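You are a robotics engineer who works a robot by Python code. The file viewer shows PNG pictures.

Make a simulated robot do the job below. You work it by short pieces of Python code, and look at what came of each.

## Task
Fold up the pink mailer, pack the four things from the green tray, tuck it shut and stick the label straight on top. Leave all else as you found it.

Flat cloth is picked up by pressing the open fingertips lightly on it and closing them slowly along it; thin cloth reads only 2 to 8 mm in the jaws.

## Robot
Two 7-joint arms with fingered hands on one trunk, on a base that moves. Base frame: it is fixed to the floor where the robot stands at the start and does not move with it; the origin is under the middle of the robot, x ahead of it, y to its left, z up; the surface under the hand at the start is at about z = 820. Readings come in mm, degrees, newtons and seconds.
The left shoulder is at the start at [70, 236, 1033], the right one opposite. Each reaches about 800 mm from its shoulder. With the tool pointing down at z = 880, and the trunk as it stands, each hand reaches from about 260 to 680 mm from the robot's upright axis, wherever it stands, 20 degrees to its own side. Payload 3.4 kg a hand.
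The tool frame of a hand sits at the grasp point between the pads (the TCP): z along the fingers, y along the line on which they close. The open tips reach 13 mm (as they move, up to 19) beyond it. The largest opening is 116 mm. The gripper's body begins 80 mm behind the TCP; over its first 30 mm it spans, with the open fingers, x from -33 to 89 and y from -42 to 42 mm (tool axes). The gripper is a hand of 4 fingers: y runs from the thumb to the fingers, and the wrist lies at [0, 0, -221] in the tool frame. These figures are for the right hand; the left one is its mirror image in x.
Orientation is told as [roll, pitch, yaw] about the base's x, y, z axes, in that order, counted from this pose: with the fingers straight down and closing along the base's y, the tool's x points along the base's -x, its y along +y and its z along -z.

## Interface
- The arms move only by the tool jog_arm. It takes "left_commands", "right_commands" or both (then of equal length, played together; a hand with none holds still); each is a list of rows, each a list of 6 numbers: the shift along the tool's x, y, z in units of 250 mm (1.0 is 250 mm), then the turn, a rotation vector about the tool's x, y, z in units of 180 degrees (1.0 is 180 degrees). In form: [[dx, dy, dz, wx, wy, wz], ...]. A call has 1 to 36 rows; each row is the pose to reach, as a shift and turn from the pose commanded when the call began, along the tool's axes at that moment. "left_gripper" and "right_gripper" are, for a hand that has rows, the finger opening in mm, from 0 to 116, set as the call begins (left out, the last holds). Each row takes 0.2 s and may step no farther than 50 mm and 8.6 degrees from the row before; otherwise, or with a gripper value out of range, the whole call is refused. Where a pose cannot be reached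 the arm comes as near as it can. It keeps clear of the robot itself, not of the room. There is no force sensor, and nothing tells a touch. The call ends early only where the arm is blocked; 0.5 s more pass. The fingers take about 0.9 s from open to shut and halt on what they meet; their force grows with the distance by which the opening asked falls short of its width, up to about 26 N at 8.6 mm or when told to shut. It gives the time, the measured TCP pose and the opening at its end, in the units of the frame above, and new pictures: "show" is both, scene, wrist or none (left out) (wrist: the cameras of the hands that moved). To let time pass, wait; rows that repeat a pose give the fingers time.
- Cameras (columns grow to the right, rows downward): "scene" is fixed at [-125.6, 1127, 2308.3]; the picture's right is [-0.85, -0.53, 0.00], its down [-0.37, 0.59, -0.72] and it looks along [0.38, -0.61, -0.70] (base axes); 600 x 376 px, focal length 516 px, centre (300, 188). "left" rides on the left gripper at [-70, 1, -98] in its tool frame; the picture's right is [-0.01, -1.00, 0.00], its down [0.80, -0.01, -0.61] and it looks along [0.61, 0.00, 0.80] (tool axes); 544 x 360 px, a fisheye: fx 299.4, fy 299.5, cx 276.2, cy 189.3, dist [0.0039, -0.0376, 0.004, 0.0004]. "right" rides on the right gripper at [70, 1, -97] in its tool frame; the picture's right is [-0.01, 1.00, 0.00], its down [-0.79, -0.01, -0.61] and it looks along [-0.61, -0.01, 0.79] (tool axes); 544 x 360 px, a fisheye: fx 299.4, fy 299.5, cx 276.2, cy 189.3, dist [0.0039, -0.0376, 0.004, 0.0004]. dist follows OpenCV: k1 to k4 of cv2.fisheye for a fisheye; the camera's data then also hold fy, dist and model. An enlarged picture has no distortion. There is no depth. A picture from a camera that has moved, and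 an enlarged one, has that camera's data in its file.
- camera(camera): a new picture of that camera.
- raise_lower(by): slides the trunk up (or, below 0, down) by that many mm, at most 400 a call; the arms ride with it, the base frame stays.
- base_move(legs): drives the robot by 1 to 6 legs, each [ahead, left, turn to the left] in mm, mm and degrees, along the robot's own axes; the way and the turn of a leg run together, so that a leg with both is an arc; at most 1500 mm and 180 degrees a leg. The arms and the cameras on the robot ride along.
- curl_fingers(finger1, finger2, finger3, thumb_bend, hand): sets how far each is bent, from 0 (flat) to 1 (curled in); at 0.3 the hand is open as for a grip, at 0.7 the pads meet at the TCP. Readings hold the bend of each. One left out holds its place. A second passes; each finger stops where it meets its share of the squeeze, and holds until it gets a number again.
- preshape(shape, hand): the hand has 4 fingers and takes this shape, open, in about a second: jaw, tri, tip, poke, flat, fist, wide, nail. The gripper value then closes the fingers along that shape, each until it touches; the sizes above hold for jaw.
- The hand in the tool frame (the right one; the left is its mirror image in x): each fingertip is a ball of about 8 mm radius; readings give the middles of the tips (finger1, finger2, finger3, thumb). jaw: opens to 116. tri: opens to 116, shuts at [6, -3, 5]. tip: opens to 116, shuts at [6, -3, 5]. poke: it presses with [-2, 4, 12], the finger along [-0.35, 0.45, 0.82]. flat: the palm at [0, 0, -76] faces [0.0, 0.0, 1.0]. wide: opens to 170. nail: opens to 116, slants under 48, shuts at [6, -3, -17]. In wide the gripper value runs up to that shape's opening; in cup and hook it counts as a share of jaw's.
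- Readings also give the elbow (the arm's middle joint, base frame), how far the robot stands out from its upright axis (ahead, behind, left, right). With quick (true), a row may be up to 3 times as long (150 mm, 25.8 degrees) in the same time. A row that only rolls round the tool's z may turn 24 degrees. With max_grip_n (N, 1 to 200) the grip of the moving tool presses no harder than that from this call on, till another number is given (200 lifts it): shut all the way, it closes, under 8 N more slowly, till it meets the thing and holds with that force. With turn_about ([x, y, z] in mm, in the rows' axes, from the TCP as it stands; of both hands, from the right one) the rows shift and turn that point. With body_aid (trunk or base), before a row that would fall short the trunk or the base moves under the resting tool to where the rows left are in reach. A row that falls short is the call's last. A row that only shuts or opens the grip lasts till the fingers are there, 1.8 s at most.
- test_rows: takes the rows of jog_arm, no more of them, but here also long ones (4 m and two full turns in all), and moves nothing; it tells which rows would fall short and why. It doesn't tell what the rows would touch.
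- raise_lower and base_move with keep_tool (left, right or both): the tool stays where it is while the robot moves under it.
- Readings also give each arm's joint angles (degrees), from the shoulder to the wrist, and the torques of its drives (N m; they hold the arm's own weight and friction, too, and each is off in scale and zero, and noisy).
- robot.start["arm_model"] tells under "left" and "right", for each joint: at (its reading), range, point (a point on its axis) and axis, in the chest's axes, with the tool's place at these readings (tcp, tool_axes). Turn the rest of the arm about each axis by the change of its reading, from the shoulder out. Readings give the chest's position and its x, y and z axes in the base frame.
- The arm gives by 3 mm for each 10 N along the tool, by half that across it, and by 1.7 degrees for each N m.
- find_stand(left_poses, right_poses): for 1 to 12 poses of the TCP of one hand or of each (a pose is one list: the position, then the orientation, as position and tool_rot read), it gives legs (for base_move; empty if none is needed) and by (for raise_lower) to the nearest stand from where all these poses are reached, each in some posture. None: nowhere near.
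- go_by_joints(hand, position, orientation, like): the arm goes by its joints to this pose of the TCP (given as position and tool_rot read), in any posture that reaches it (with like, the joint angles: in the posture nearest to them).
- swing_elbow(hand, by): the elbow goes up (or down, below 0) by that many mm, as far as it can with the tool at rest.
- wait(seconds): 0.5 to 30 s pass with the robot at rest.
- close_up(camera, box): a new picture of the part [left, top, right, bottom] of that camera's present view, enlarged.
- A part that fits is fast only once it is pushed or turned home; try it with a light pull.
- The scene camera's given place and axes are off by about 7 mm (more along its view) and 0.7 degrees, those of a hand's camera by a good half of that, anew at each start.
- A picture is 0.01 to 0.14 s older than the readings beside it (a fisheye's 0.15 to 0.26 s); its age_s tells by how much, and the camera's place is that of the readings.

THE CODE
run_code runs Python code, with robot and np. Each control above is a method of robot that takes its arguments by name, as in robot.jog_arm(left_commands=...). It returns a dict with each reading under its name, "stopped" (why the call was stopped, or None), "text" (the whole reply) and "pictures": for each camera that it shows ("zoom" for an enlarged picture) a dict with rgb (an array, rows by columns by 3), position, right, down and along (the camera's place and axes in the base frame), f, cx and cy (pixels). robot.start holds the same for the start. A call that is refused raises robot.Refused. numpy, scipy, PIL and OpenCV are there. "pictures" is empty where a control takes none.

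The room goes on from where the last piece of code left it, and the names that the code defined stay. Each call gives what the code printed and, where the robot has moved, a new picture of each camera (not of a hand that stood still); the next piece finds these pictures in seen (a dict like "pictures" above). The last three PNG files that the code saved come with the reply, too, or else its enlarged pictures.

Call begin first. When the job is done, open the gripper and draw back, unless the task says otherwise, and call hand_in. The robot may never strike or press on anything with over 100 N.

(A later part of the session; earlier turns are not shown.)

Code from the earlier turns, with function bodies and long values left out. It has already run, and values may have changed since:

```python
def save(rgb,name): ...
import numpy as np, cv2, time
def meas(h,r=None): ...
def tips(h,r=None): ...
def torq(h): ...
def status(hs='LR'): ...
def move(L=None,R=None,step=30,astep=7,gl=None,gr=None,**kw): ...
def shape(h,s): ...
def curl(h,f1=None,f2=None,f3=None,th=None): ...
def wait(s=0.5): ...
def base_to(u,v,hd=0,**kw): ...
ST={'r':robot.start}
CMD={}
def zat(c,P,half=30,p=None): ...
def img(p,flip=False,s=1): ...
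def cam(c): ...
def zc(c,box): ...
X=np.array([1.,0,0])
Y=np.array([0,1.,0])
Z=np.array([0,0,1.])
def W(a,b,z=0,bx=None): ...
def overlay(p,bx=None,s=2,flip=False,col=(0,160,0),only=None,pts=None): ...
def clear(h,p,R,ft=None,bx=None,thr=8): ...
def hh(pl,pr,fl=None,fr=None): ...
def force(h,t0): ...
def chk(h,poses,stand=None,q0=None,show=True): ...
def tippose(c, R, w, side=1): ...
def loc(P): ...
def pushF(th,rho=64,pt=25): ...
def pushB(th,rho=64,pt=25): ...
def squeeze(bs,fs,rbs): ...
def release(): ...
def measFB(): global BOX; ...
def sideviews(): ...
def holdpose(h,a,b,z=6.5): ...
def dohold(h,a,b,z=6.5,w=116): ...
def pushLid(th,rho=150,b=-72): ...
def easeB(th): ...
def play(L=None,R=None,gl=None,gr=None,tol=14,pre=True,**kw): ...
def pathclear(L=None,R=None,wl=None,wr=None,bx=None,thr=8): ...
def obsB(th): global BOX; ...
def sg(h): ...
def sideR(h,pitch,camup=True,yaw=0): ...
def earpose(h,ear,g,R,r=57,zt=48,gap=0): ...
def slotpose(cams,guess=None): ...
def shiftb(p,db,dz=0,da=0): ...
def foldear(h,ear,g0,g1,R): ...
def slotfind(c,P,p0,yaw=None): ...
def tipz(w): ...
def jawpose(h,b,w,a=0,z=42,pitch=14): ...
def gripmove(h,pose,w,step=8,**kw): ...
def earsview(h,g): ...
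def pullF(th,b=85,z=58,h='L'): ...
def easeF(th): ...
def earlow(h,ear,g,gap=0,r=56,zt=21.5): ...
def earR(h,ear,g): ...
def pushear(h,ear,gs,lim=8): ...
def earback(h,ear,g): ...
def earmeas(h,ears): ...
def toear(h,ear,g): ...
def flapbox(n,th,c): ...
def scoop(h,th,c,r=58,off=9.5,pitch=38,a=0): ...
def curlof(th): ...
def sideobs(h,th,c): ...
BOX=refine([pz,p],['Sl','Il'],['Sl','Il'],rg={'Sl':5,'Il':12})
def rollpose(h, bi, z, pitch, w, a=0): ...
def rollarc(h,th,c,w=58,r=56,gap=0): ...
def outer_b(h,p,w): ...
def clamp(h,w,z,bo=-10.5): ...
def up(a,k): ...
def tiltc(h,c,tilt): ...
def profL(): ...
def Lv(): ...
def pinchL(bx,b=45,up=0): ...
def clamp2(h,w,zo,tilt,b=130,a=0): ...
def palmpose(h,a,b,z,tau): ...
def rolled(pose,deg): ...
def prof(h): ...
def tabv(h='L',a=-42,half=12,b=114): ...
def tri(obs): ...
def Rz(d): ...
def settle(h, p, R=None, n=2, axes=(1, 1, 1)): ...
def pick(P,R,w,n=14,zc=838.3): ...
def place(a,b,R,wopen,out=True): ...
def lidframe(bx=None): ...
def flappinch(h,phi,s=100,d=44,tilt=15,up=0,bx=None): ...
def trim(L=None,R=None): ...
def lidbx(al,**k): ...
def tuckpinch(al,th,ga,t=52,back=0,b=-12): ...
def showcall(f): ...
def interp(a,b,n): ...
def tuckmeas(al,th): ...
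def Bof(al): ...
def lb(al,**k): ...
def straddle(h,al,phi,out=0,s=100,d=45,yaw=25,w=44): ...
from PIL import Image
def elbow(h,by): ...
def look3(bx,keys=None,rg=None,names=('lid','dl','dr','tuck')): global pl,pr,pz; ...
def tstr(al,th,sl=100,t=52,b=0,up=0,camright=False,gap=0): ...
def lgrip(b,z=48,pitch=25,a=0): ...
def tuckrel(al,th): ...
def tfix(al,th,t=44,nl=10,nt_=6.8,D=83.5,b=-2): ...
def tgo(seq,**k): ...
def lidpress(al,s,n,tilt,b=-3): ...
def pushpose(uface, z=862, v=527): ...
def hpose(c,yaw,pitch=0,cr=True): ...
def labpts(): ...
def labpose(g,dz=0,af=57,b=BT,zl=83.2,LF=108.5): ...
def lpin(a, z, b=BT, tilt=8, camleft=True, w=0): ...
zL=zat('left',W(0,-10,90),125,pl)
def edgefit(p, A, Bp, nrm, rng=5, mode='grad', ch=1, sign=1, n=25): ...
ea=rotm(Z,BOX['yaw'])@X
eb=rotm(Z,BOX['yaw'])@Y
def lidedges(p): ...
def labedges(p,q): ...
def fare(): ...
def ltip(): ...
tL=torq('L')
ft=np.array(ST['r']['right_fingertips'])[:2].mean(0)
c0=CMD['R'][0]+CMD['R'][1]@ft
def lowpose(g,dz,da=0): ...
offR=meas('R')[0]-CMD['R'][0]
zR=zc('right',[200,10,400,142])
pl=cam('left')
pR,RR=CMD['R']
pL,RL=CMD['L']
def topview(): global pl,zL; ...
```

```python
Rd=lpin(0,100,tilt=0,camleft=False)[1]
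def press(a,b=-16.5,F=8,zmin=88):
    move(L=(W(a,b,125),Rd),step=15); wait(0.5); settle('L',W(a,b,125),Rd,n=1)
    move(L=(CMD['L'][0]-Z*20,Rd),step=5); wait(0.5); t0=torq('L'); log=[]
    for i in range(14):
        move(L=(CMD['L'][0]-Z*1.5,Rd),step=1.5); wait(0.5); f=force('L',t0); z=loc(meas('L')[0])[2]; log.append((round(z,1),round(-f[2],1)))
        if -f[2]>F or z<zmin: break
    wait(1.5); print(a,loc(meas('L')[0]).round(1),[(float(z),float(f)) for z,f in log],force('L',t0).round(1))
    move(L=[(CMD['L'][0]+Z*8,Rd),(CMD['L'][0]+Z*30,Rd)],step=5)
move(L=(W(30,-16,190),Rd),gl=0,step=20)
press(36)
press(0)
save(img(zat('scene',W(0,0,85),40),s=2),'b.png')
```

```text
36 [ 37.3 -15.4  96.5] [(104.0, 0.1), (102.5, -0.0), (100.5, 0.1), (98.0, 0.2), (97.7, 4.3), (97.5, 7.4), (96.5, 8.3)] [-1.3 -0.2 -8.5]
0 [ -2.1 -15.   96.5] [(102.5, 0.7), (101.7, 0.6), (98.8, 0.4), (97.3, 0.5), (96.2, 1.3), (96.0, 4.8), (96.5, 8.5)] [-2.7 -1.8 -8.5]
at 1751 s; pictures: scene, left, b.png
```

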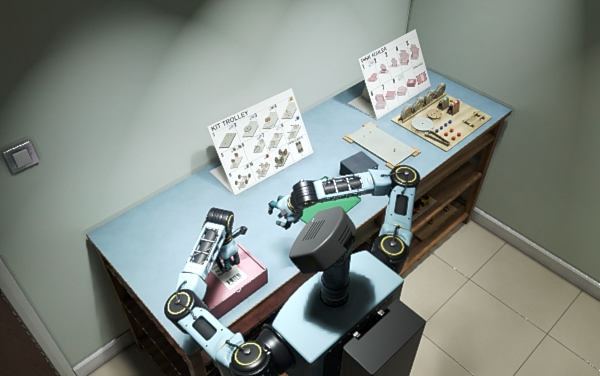

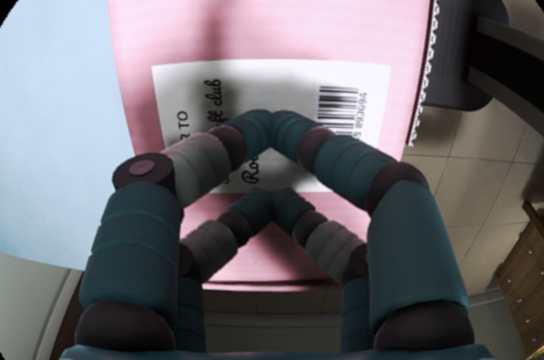

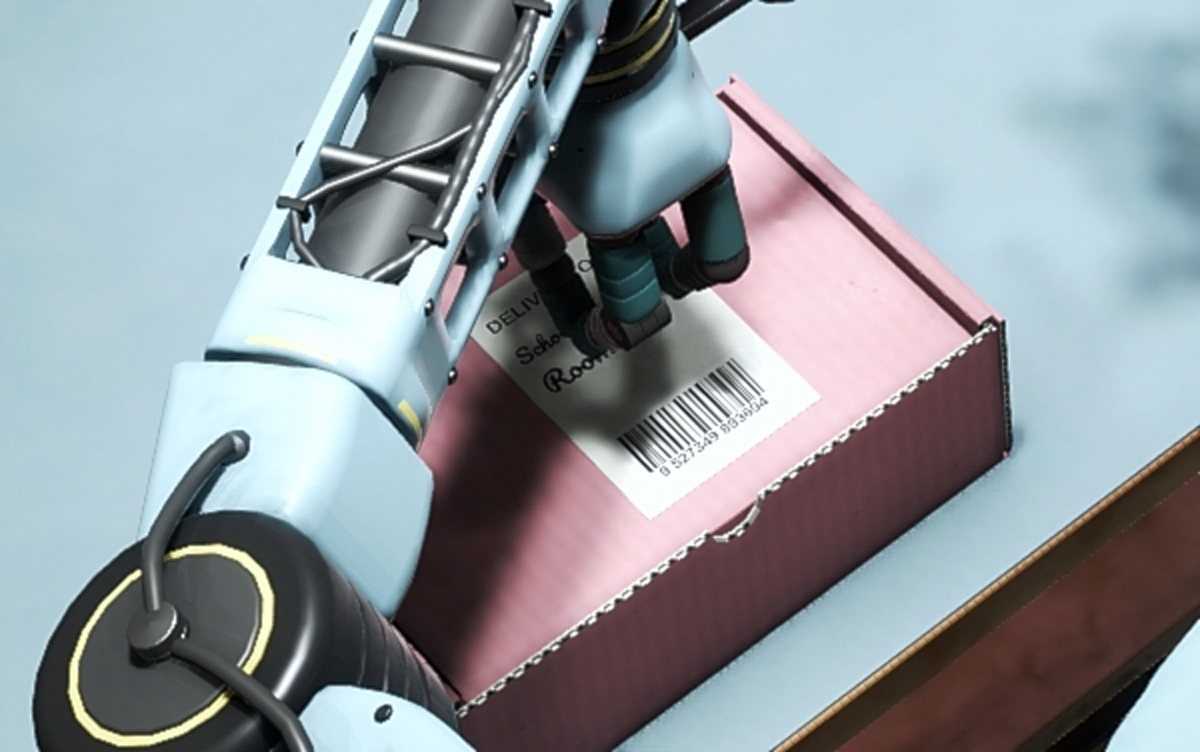

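```python
press(-36,F=9)
press(2,F=13)
move(L=[(W(0,-16,190),Rd),lgrip(-5,250,50,0)],gl=116,step=20); wait(0.8)
topview(); save(img(zL,s=2),'a.png')
```

```text
-36 [-37.3 -16.8  93.8] [(103.9, 0.3), (102.9, 1.8), (101.6, 0.7), (100.0, 0.2), (97.8, 0.3), (96.4, 0.4), (96.7, 0.4), (94.2, 3.6), (94.0, 7.6), (93.8, 10.3)] [ -0.3  -1.9 -10.5]
2 [  0.8 -15.5  96.4] [(103.8, 0.3), (103.0, 0.2), (101.5, 0.5), (99.7, 0.2), (99.2, 0.1), (96.5, 0.5), (96.8, 2.7), (96.6, 8.2), (96.5, 11.1), (96.4, 14.0)] [ -2.8   0.  -13.9]
 gapR (np.float64(0.72), np.float64(0.33), np.float64(-0.18), 25)
 gapL (np.float64(-2.05), np.float64(-1.26), np.float64(0.57), 24)
 back (np.float64(0.17), np.float64(-0.92), np.float64(-0.45), 18) (np.float64(-0.97), np.float64(-1.8), np.float64(-0.34), 20)
 front (np.float64(3.24), np.float64(2.55), np.float64(-0.61), 24)
 far (np.float64(-0.14), np.float64(-0.45), np.float64(-0.26), 25)
 near (np.float64(0.42), np.float64(0.48), np.float64(0.05), 25)
 right (np.float64(1.05), np.float64(0.97), np.float64(-0.05), 25)
 left (np.float64(0.48), np.float64(0.91), np.float64(0.23), 25)
at 1790 s; pictures: scene, left, a.png
```

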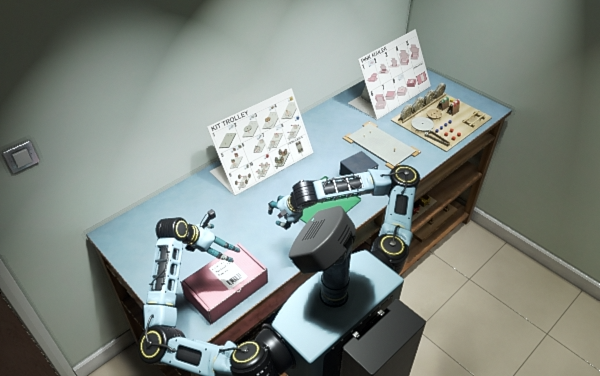

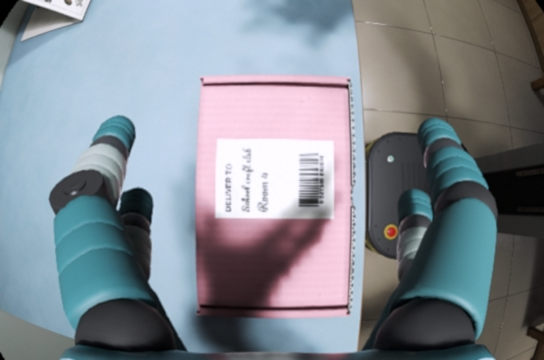

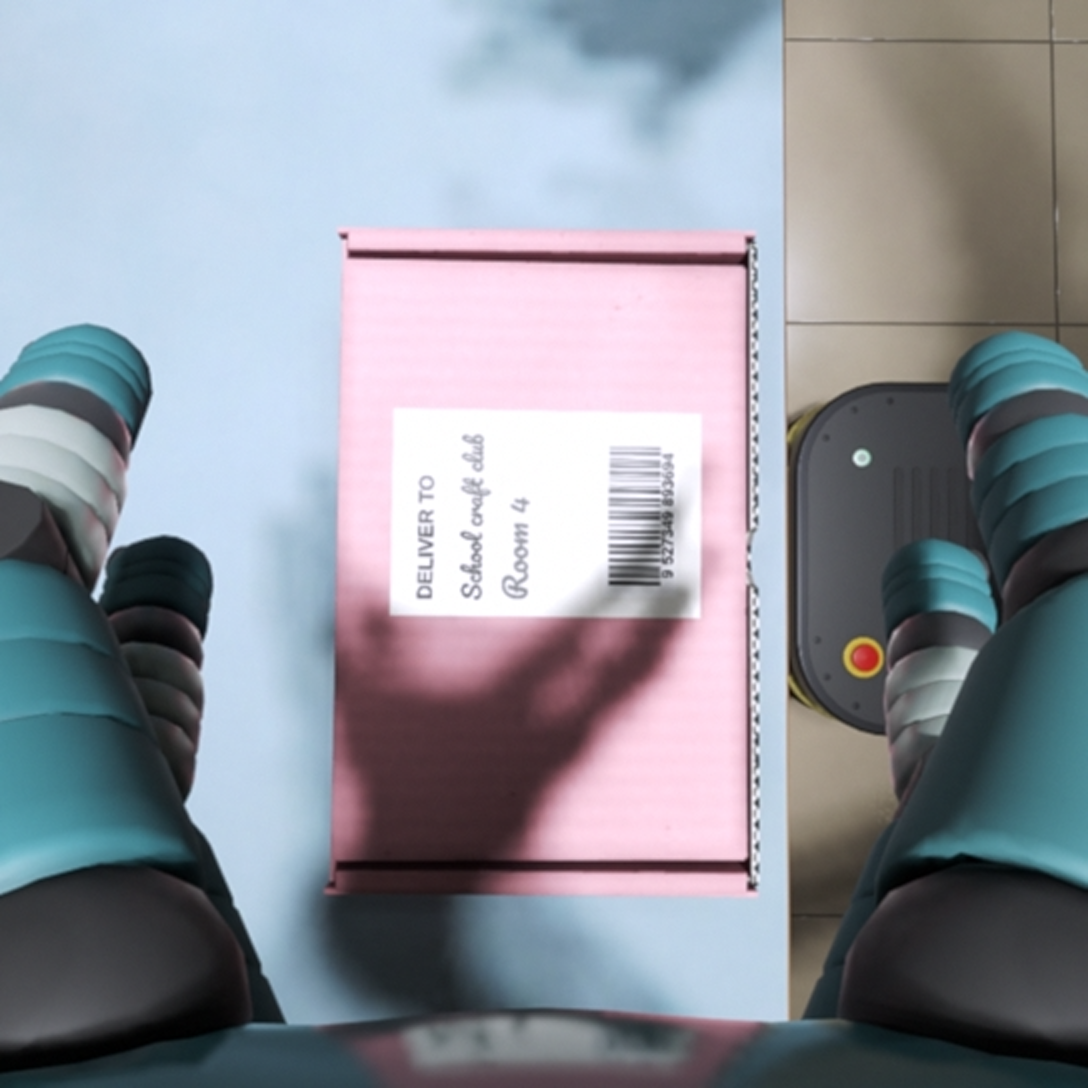

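```python
zb=zat('scene',W(0,0,85),40)
move(L=(W(0,-16,190),Rd),gl=0,step=20)
move(L=(W(0,-16,125),Rd),step=15); wait(0.5); settle('L',W(0,-16,125),Rd,n=1)
move(L=(CMD['L'][0]-Z*22,Rd),step=5); wait(0.5); t0=torq('L')
for i in range(10):
    move(L=(CMD['L'][0]-Z*1.2,Rd),step=1.2); wait(0.5); f=force('L',t0)
    if -f[2]>2.5: break
print(loc(meas('L')[0]).round(1),f.round(1))
for i in range(4):
    move(L=(CMD['L'][0]-eb*2,Rd),step=1); wait(0.5); print(loc(meas('L')[0]).round(1),force('L',t0).round(1))
move(L=[(CMD['L'][0]+Z*8,Rd),(CMD['L'][0]+Z*30,Rd)],step=5)
move(L=[(W(0,-16,190),Rd),lgrip(-5,250,50,0)],gl=116,step=20); wait(0.8)
pl=cam('left'); zL=zat('left',W(0,-5,83),115,pl)
def relmeas(p,db=0):
    gR=edgefit(p,W(-60,-112+db,80),W(65,-112+db,82),eb,mode='dark',rng=9); gL=edgefit(p,W(-60,112+db,80),W(65,112+db,82),eb,mode='dark',rng=9)
    r_=edgefit(p,W(-52,-55+db,80.5),W(53,-55+db,83.5),eb,sign=1,rng=10); l_=edgefit(p,W(-52,21+db,80.5),W(53,21+db,83.5),eb,sign=-1,rng=10)
    box=np.mean(gR[:2]+gL[:2]); lab=np.mean(r_[:2]+l_[:2])-17
    print('box b %.1f yaw %.2f | label b rel %.1f yaw %.2f'%(box+db,(gR[2]+gL[2])/2,lab-box,(r_[2]+l_[2])/2))
relmeas(zL,-3); save(img(zL,s=2),'a.png')
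```

```text
[ -0.3 -16.1  97.1] [ 0.   0.1 -3.9]
[  1.3 -17.5  96.8] [-0.6  0.  -2.3]
[  1.7 -19.5  96.4] [ 0.1 -0.1 -2.1]
[  2.6 -22.6  96. ] [-0.7 -0.8 -2.5]
[ -0.5 -24.   96.4] [-0.5 -1.3 -2.5]
box b 0.7 yaw 0.11 | label b rel -15.8 yaw 0.04
at 1815 s; pictures: scene, a.png
```

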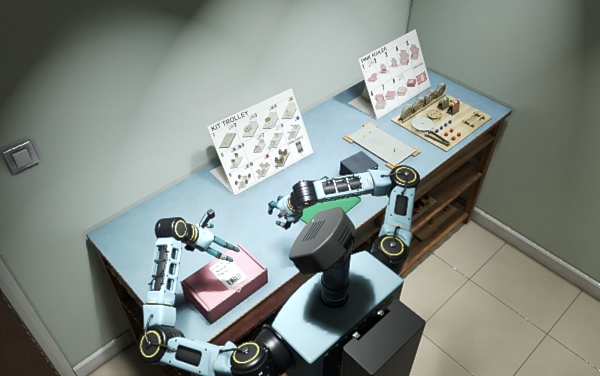

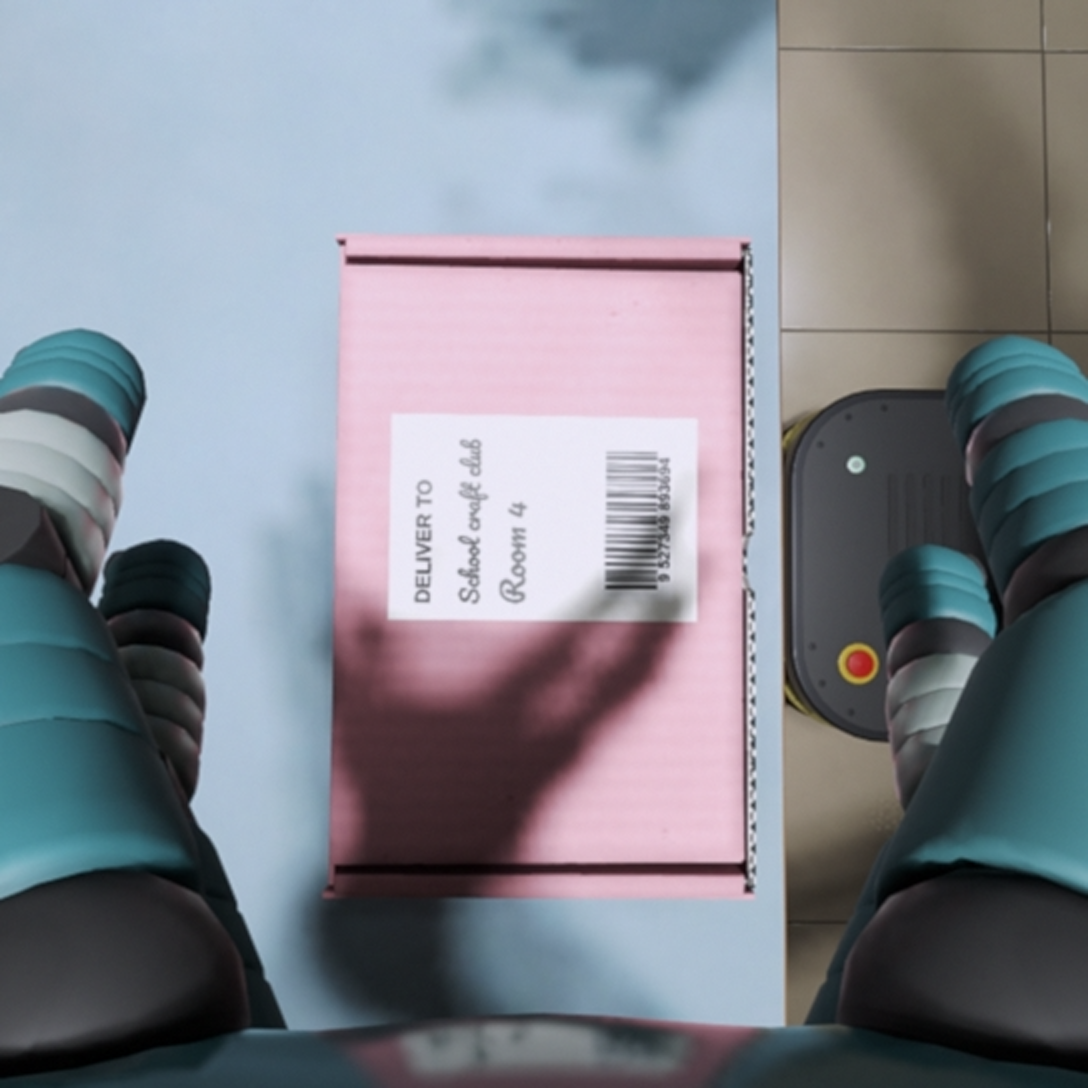

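```python
move(L=(W(30,-16,190),Rd),gl=0,step=20)
for a_,b_ in [(44,-4),(44,-28),(-44,-28),(-44,-4)]: press(a_,b_,F=8)
def farpair(a,b,z,tilt=18,w=116):
    Rm=lpin(0,100,tilt=tilt,camleft=False)[1]; side=1 if Rm[:,1]@ea>0 else -1
    return tippose(W(a,b,z),Rm,w,side)
F0=farpair(20,-16,180); F1=farpair(20,-16,104)
print(clear('L',*farpair(20,-16,91),116,thr=16)); chk('L',[F0,F1])
move(L=(W(-20,-16,190),Rd),step=15); move(L=F0,gl=116)
zb=zat('scene',W(0,0,85),40); save(img(zb,s=2),'b.png')
```

```text
44 [42.8 -2.6 97.4] [(104.9, 0.1), (102.4, 0.2), (102.2, -0.0), (99.6, 0.3), (98.2, 0.3), (97.8, 3.9), (97.6, 7.0), (97.4, 9.7)] [-1.3 -1.1 -9.6]
44 [ 44.5 -28.4  97.5] [(103.9, 0.1), (102.7, -0.5), (100.9, -0.2), (100.8, -0.1), (99.2, -0.1), (97.5, 2.3), (97.3, 5.0), (97.2, 7.9), (97.5, 10.7)] [ -1.1  -0.1 -10.4]
-44 [-44.1 -25.2  94.2] [(100.8, 0.2), (102.1, 0.5), (99.7, 0.8), (97.7, 0.3), (95.0, 0.4), (94.6, 3.1), (94.5, 5.8), (94.2, 10.9)] [ -1.9  -0.2 -11.1]
-44 [-43.3  -5.7  95.2] [(100.8, 0.3), (99.5, 0.3), (100.9, 0.3), (97.2, 0.3), (97.1, 0.4), (95.6, 1.6), (95.3, 7.5), (95.2, 8.2)] [-0.5 -0.8 -7.8]
['lid-tip0 0']
L [458. 513. 984.] e 0 0 q [ 93.  19. -95. 102.  74. -83.  84.] mar 32 d 410 wrist/chest [405.   2. -10.] elb [ 321.  809. 1220.]
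L [458. 513. 908.] e 0 0 q [ 81.  19. -96.  99.  62. -81.  84.] mar 34 d 419 wrist/chest [405.   2. -86.] elb [ 318.  806. 1161.]
at 1885 s; pictures: scene, left, b.png
```

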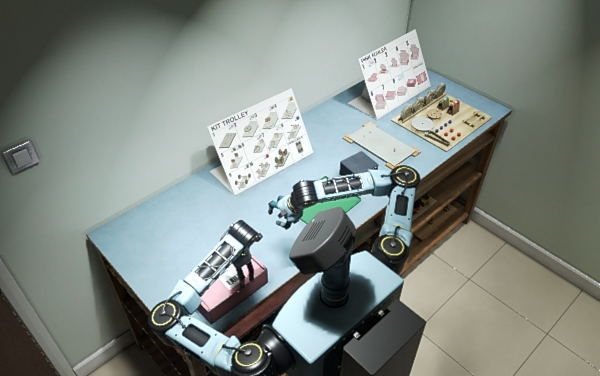

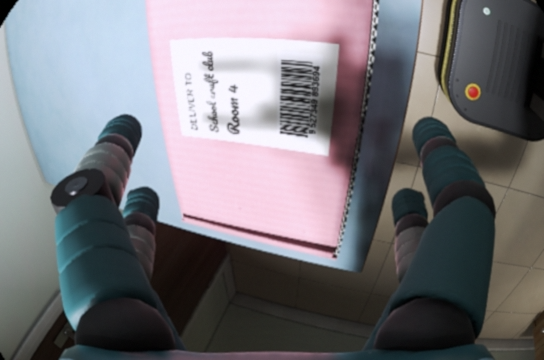

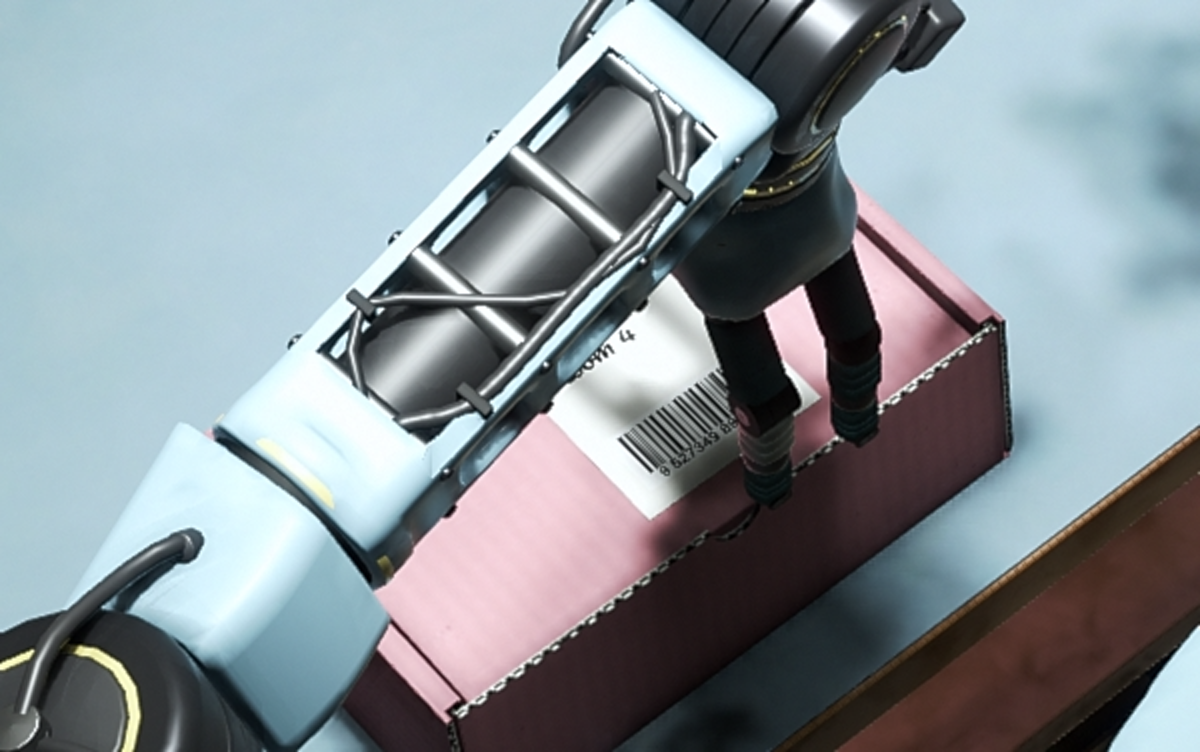

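```python
move(L=F1,step=10); wait(0.5); print(settle('L',F1[0],F1[1],n=1))
Rf=F1[1]
def ftip():
    T_=np.array(tips('L')); k=np.argsort(T_@ea)[2:]; return np.array([loc(t) for t in T_[k]]).mean(0).round(1)
move(L=(CMD['L'][0]-Z*7,Rf),step=3); wait(0.5); t0=torq('L')
for i in range(12):
    move(L=(CMD['L'][0]-Z*1.3,Rf),step=1.3); wait(0.5); f=force('L',t0)
    if -f[2]>3 or ftip()[2]<87: break
print(ftip(),f.round(1))
for i in range(4):
    move(L=(CMD['L'][0]-eb*2,Rf),step=1); wait(0.5); print(ftip(),force('L',t0).round(1))
move(L=[(CMD['L'][0]+Z*8,Rf),(CMD['L'][0]+Z*90,Rf)],step=6)
move(L=[lgrip(-5,250,50,0)],step=20); wait(0.8)
pl=cam('left'); zL=zat('left',W(0,-5,83),115,pl)
relmeas(zL,-3); save(img(zL,s=2),'a.png')
```

```text
[-1.50190465  0.4113309  -0.86016095]
[ 19.  -14.6  89.3] [-0.8  0.6 -4.8]
[ 18.1 -13.9  88.1] [-0.6 -2.  -6.3]
[ 18.3 -19.2  90.9] [-0.4 -3.  -4.3]
[ 17.7 -20.   90. ] [-0.4 -1.8 -4.1]
[ 18.  -22.5  89. ] [-1.  -0.2 -3. ]
box b 0.4 yaw 0.24 | label b rel -15.9 yaw 0.21
at 1910 s; pictures: scene, left, a.png
```

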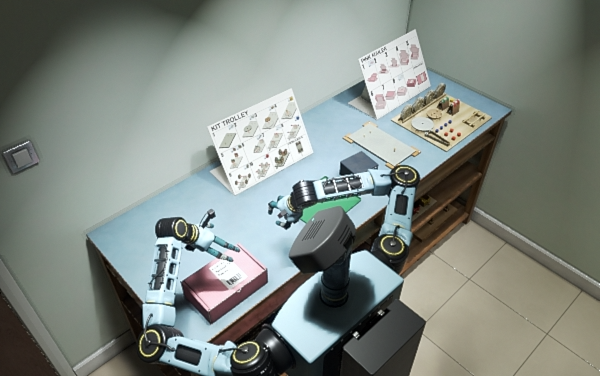

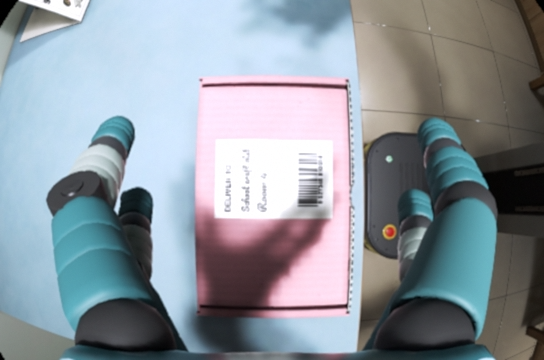

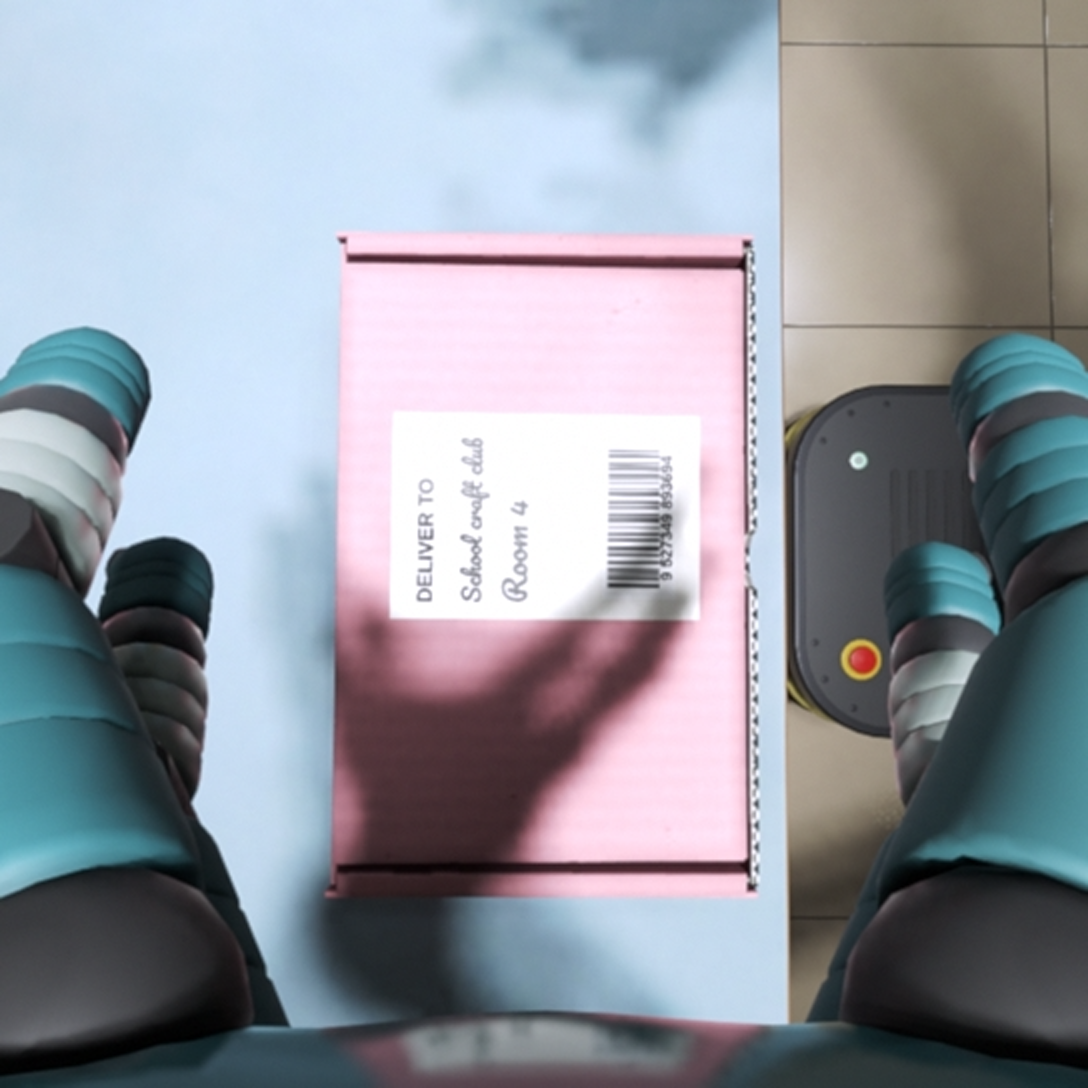

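```python
shape('R','jaw')
move(L=(np.array([400,760,1080.]),lgrip(0,0,50)[1]),R=(np.array([420,290,1080.]),CMD['R'][1]),gl=116,gr=116,step=25)
pl=cam('left'); zL=zat('left',W(0,0,50),95,pl); save(img(zL,s=2),'c.png')
base_to(-330,330,0); wait(20); status()
ps1=cam('scene'); s0=robot.start['pictures']['scene']['rgb']
box=(150,20,520,340)
im0=Image.fromarray(s0).crop(box).resize((1110,960),Image.LANCZOS); im1=Image.fromarray(ps1['rgb']).crop(box).resize((1110,960),Image.LANCZOS)
save(np.vstack([np.array(im0),np.array(im1)]),'a.png')
save(img(zat('scene',W(0,0,50),42),s=2),'b.png')
```

```text
L p [  93.   571.2 1079.3] err [-0.2 -0.1  0.1] aerr 0.0 z [ 0.   -0.64 -0.77] y [ 1.  0. -0.] w 115.2 q [ 43.  77. -29. 110. 120. -87.  32.]
R p [ 116.4  101.6 1079.2] err [-0.3 -0.3  0.3] aerr 0.0 z [ 0.5   0.01 -0.87] y [-0.87 -0.01 -0.5 ] w 114.6 q [ 101.   72.  -85.  138.   76.  -85. -114.]
at 1937 s; pictures: scene, right, left, c.png, a.png, b.png
```

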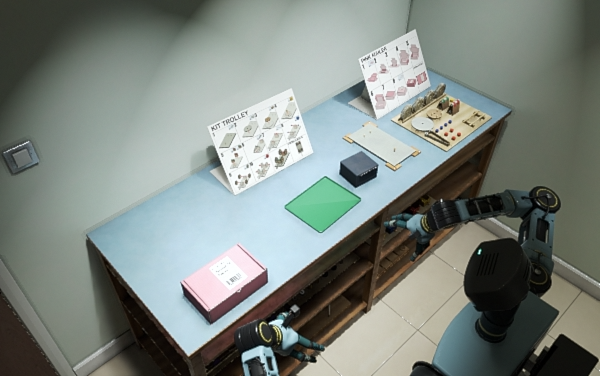

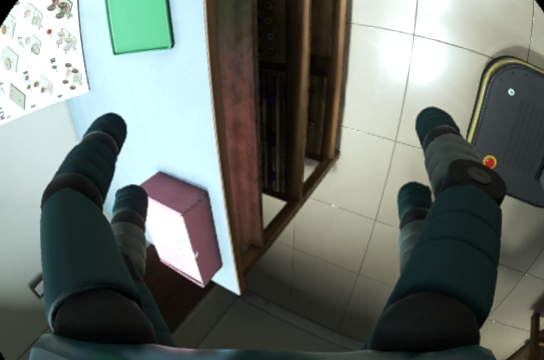

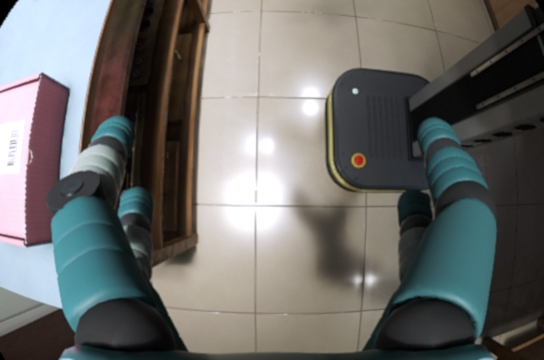

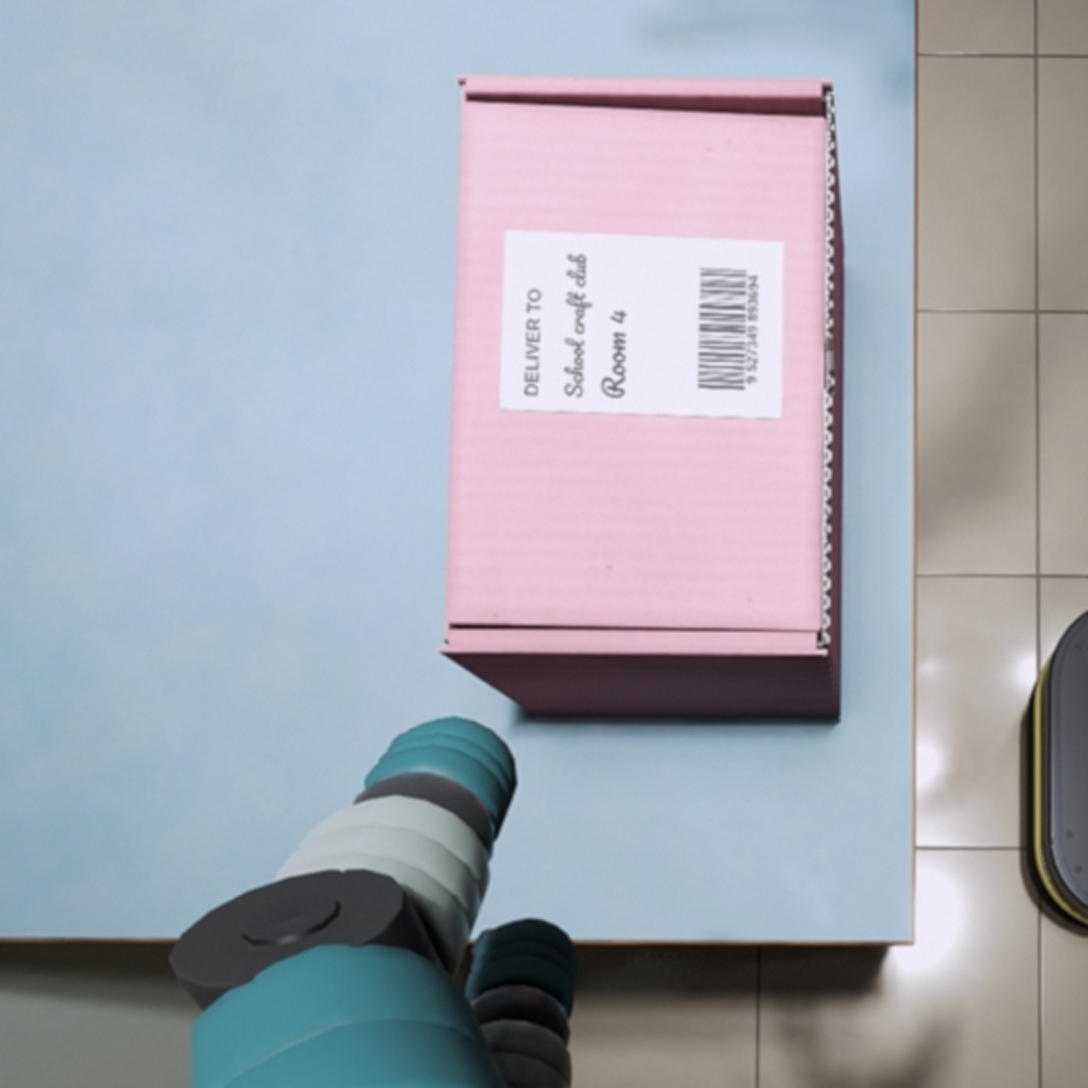

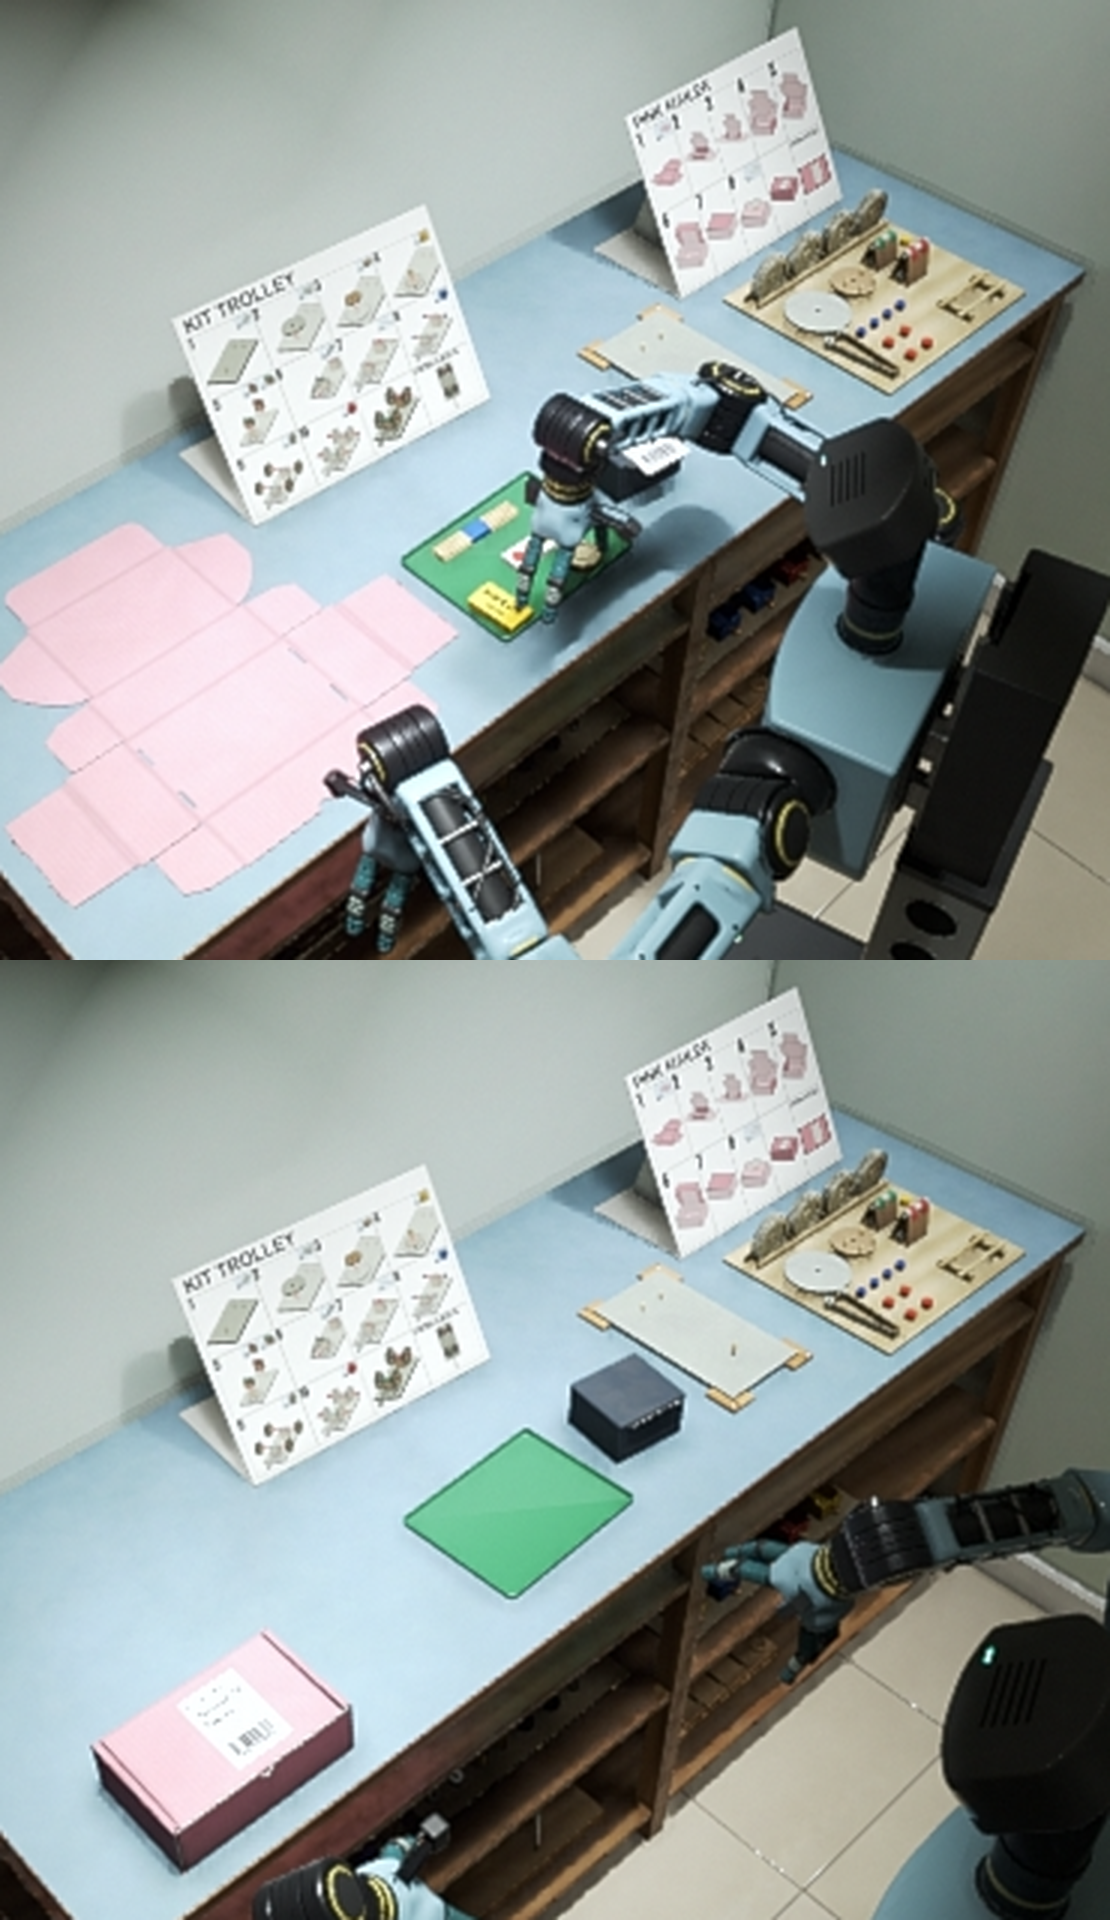

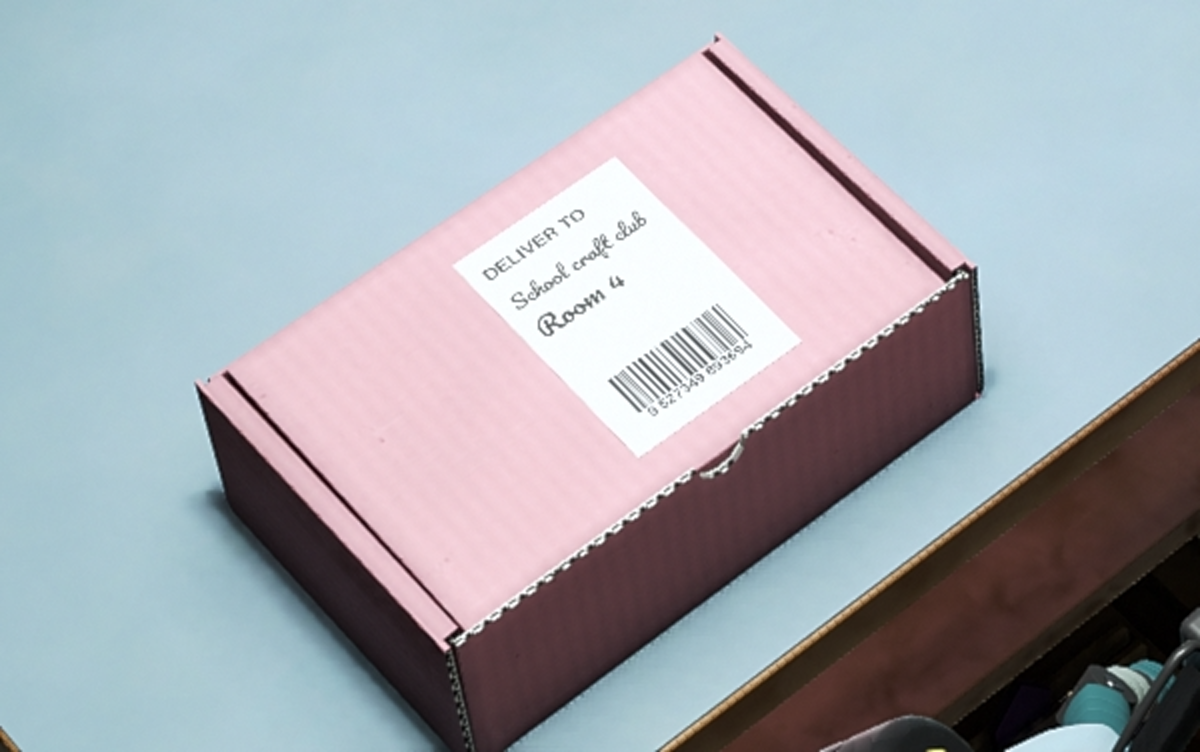

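Request:
hand_in()

```text
Handed in.
```

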